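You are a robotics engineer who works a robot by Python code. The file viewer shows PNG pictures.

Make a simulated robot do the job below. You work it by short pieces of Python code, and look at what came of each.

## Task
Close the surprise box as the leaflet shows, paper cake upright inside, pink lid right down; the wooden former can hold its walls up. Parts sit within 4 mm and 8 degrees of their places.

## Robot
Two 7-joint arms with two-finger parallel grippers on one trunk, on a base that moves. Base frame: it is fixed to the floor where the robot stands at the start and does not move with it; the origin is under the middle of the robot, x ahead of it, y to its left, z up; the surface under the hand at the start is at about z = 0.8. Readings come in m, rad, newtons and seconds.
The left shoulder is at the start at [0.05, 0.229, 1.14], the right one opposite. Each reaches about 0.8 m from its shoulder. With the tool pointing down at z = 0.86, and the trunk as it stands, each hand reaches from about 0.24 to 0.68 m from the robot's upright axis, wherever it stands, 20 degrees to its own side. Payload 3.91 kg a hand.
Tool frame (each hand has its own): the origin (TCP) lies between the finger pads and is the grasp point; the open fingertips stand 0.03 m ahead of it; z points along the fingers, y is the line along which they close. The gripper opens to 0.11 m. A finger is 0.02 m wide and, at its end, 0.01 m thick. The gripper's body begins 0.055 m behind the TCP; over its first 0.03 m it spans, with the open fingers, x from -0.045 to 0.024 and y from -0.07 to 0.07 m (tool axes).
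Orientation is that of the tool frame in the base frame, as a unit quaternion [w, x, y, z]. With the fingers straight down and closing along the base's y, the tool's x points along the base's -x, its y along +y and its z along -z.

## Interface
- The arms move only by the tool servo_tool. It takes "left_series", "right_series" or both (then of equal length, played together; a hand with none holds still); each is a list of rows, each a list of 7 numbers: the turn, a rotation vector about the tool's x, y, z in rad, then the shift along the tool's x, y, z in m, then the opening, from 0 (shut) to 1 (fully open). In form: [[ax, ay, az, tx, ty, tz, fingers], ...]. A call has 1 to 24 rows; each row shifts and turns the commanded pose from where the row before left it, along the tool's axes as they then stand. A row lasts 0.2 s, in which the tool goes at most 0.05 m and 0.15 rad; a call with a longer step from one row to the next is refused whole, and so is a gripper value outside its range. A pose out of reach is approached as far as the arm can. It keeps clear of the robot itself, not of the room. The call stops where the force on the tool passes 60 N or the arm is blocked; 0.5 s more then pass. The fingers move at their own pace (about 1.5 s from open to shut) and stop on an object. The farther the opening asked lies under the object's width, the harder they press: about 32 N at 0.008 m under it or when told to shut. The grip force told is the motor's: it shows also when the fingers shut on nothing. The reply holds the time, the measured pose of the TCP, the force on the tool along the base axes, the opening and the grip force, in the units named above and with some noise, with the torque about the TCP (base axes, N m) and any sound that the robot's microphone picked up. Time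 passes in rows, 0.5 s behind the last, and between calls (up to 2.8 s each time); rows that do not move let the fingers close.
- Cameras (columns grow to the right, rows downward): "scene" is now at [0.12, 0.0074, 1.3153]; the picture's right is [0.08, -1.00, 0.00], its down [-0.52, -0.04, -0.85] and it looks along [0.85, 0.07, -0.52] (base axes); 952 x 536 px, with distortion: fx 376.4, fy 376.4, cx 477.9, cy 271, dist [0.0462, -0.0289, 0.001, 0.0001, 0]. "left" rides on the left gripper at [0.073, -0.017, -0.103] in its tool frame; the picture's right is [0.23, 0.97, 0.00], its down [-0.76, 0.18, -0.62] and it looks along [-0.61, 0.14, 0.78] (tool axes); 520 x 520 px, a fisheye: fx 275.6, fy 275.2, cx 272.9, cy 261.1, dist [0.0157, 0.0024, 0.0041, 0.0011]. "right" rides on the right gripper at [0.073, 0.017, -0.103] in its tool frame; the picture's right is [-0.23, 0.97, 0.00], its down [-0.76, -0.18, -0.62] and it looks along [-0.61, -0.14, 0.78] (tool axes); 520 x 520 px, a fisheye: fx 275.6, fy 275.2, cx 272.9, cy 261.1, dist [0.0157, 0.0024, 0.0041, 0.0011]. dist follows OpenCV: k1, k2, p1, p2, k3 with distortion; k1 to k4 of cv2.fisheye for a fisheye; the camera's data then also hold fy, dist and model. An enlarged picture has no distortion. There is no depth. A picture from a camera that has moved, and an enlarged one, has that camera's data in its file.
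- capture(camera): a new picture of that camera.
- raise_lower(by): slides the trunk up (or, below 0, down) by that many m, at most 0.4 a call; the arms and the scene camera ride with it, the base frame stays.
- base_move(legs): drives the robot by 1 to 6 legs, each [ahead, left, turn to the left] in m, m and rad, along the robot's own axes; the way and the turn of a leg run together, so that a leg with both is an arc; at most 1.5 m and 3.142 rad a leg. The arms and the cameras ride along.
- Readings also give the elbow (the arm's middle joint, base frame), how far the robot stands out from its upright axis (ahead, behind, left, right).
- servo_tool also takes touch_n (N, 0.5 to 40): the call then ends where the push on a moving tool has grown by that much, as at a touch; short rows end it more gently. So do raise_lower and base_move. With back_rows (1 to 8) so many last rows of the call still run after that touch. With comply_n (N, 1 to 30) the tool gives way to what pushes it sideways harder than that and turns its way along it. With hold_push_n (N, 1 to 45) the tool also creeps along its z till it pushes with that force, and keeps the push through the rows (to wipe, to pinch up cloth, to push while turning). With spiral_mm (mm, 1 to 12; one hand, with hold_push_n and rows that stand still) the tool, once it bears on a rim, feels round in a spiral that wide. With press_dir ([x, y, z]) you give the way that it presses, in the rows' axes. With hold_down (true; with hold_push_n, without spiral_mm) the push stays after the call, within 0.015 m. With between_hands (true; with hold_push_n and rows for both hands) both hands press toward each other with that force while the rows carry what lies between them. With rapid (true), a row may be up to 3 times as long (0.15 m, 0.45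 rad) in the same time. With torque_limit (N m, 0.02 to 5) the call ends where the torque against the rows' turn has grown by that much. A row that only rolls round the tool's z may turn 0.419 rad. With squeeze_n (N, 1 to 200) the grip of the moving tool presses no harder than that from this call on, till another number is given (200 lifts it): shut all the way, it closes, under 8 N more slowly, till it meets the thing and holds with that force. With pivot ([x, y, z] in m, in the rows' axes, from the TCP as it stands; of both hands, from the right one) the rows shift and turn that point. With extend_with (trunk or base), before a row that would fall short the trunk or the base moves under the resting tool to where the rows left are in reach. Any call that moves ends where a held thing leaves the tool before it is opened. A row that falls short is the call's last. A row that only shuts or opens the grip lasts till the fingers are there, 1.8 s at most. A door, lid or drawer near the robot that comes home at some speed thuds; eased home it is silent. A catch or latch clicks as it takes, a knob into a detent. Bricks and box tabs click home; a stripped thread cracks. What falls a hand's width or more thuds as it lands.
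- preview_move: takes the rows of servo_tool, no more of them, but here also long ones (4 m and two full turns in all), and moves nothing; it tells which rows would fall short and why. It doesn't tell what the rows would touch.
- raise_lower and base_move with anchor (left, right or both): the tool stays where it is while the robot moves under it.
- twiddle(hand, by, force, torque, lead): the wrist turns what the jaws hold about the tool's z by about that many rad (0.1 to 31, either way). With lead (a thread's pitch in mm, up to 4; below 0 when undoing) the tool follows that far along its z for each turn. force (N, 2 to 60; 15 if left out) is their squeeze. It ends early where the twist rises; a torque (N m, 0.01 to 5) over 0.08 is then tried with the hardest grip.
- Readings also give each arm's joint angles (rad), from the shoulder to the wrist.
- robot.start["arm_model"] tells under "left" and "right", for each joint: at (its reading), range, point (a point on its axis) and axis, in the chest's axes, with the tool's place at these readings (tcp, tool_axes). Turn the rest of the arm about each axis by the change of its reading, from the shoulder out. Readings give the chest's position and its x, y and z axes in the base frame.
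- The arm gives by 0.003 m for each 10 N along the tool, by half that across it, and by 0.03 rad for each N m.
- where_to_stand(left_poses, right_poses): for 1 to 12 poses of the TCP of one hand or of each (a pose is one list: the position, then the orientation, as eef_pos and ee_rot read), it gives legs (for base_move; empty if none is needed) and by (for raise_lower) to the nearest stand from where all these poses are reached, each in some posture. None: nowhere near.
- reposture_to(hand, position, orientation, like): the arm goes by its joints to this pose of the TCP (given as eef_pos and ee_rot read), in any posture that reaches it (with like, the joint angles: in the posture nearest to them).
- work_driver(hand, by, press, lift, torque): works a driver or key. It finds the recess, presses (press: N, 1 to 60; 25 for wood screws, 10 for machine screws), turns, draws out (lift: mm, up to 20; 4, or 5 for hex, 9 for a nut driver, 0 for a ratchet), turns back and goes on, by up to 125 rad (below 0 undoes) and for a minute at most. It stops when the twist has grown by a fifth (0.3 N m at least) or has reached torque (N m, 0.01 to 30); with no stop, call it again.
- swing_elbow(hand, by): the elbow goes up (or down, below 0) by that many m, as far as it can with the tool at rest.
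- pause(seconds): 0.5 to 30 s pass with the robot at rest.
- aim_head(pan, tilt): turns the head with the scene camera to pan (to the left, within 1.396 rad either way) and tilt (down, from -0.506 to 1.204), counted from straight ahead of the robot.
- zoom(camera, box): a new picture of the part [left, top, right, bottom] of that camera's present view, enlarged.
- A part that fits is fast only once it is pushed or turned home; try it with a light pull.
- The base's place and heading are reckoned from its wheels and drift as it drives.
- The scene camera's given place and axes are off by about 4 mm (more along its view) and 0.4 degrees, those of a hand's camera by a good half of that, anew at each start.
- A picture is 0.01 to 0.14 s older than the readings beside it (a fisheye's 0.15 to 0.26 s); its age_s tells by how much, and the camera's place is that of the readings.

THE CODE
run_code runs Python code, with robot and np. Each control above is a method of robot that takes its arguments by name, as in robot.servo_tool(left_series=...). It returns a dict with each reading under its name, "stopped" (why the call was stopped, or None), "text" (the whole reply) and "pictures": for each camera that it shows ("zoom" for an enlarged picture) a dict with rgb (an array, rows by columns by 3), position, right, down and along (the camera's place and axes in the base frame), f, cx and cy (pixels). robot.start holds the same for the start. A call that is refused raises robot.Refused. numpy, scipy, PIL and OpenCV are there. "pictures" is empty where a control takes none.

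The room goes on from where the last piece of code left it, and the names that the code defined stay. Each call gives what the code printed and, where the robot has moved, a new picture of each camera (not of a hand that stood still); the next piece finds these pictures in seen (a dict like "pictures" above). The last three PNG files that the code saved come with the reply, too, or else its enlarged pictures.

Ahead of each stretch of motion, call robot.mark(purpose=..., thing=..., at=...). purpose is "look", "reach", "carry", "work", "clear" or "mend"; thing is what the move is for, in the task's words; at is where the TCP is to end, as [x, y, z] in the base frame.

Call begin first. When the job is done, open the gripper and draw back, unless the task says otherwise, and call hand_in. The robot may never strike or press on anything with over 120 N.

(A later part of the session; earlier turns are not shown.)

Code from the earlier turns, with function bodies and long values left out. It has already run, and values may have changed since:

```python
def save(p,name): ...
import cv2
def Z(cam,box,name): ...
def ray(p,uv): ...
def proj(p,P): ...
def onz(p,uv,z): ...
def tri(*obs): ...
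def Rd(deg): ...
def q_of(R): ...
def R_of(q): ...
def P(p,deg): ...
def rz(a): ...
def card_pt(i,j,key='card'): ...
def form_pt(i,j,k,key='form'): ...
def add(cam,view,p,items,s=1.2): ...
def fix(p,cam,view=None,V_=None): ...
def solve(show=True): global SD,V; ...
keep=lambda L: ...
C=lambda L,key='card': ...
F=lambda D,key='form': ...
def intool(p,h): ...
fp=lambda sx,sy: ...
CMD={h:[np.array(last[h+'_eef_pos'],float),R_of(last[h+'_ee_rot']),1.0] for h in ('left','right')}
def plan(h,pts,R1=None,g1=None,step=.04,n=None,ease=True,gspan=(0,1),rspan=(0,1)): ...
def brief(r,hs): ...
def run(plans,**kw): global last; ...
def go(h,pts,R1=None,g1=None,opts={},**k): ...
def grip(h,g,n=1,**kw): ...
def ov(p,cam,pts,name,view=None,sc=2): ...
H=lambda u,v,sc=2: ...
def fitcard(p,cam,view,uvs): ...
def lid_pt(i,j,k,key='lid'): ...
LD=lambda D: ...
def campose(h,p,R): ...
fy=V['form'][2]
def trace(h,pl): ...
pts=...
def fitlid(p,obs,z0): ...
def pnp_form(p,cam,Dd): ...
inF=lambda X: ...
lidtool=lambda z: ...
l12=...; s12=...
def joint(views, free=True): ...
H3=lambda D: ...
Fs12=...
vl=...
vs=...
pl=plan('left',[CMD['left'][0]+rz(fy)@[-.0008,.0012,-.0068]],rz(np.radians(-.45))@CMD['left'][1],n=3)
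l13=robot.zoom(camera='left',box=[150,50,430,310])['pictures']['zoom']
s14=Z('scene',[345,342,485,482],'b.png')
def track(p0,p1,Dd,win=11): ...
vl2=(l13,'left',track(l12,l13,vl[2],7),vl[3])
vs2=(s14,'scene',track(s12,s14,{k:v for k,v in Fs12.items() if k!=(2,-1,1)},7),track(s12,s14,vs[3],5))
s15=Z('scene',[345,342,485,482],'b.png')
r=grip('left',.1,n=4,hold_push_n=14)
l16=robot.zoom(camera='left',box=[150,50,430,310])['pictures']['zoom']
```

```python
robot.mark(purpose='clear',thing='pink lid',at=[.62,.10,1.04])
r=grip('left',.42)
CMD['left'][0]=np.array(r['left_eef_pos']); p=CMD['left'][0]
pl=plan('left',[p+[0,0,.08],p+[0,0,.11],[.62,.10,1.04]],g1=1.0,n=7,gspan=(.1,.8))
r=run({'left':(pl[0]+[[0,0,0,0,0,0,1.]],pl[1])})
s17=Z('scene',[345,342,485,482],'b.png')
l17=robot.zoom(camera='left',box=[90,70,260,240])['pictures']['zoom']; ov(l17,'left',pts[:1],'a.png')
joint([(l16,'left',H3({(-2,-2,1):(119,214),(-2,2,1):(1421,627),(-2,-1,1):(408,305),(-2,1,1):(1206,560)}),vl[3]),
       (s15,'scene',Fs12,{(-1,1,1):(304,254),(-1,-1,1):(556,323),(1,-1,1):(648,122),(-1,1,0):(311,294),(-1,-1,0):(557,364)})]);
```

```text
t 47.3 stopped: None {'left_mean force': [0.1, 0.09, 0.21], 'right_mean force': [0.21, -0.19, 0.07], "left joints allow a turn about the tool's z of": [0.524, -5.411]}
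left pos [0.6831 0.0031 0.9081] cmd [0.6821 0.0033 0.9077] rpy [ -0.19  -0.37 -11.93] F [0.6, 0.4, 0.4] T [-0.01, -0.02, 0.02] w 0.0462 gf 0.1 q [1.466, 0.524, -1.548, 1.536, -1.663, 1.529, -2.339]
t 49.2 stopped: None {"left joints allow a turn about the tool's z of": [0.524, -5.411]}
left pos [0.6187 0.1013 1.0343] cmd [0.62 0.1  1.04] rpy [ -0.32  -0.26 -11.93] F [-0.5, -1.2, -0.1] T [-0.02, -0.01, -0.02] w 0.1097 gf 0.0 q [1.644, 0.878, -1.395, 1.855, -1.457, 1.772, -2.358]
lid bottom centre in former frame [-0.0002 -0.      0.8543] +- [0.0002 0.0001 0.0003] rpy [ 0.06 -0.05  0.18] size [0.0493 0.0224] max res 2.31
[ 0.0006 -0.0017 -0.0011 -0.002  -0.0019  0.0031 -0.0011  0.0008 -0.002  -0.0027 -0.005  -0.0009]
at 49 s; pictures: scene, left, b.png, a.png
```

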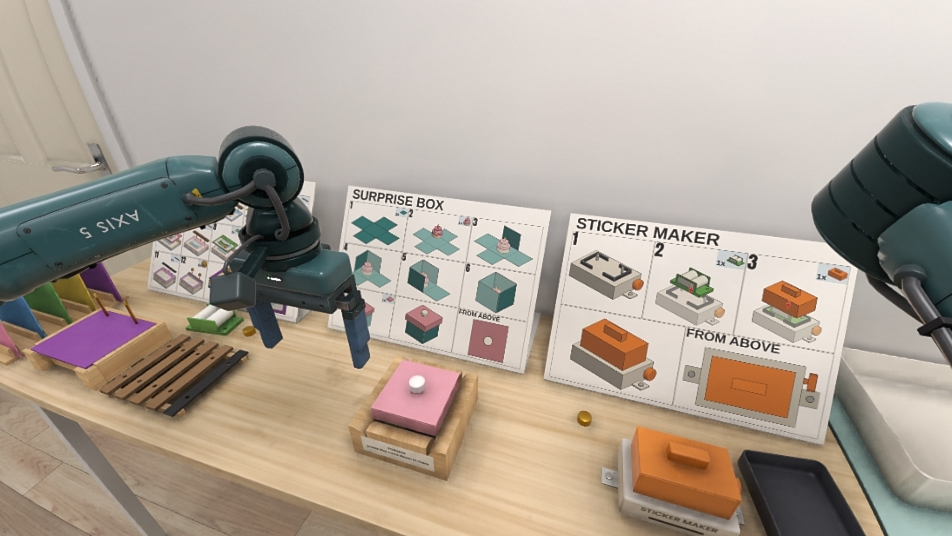

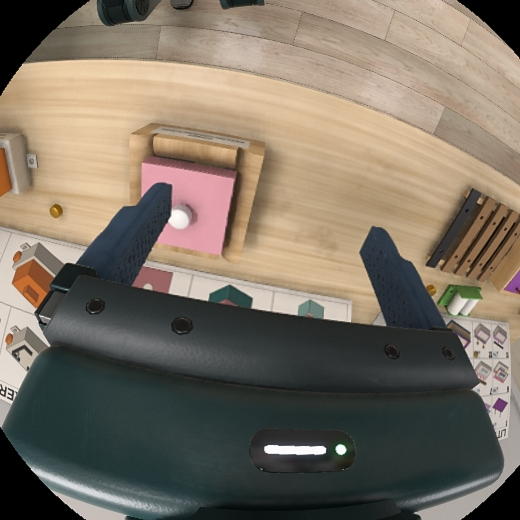

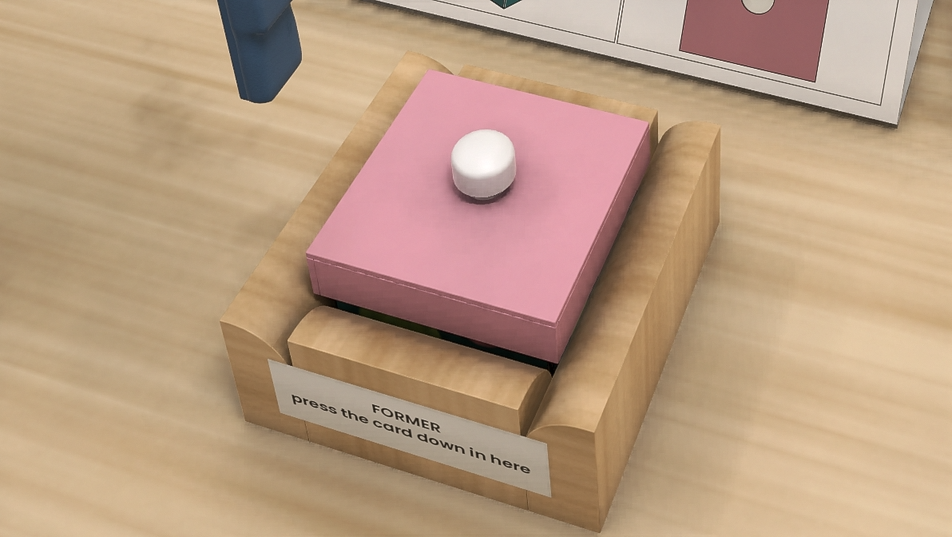

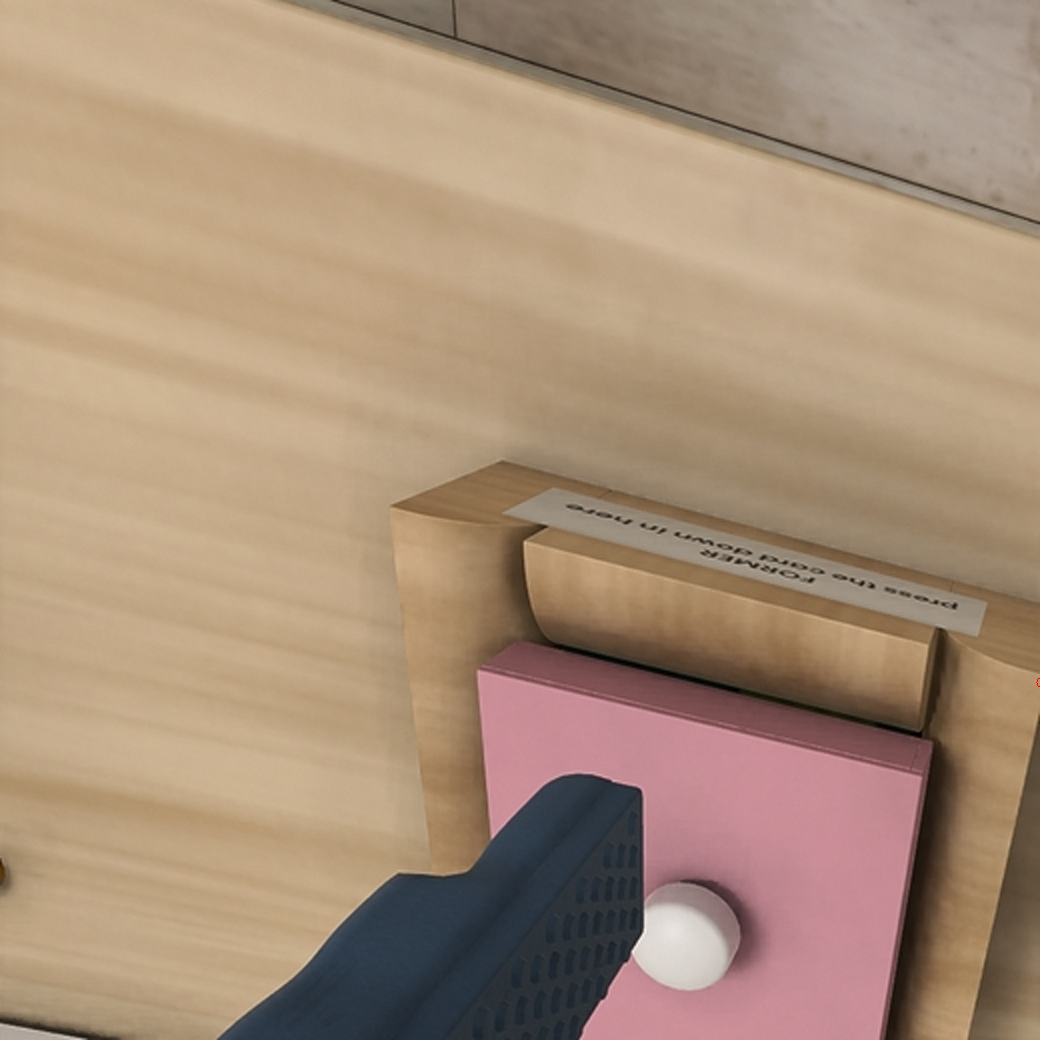

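Request:
hand_in()

```text
Handed in.
```

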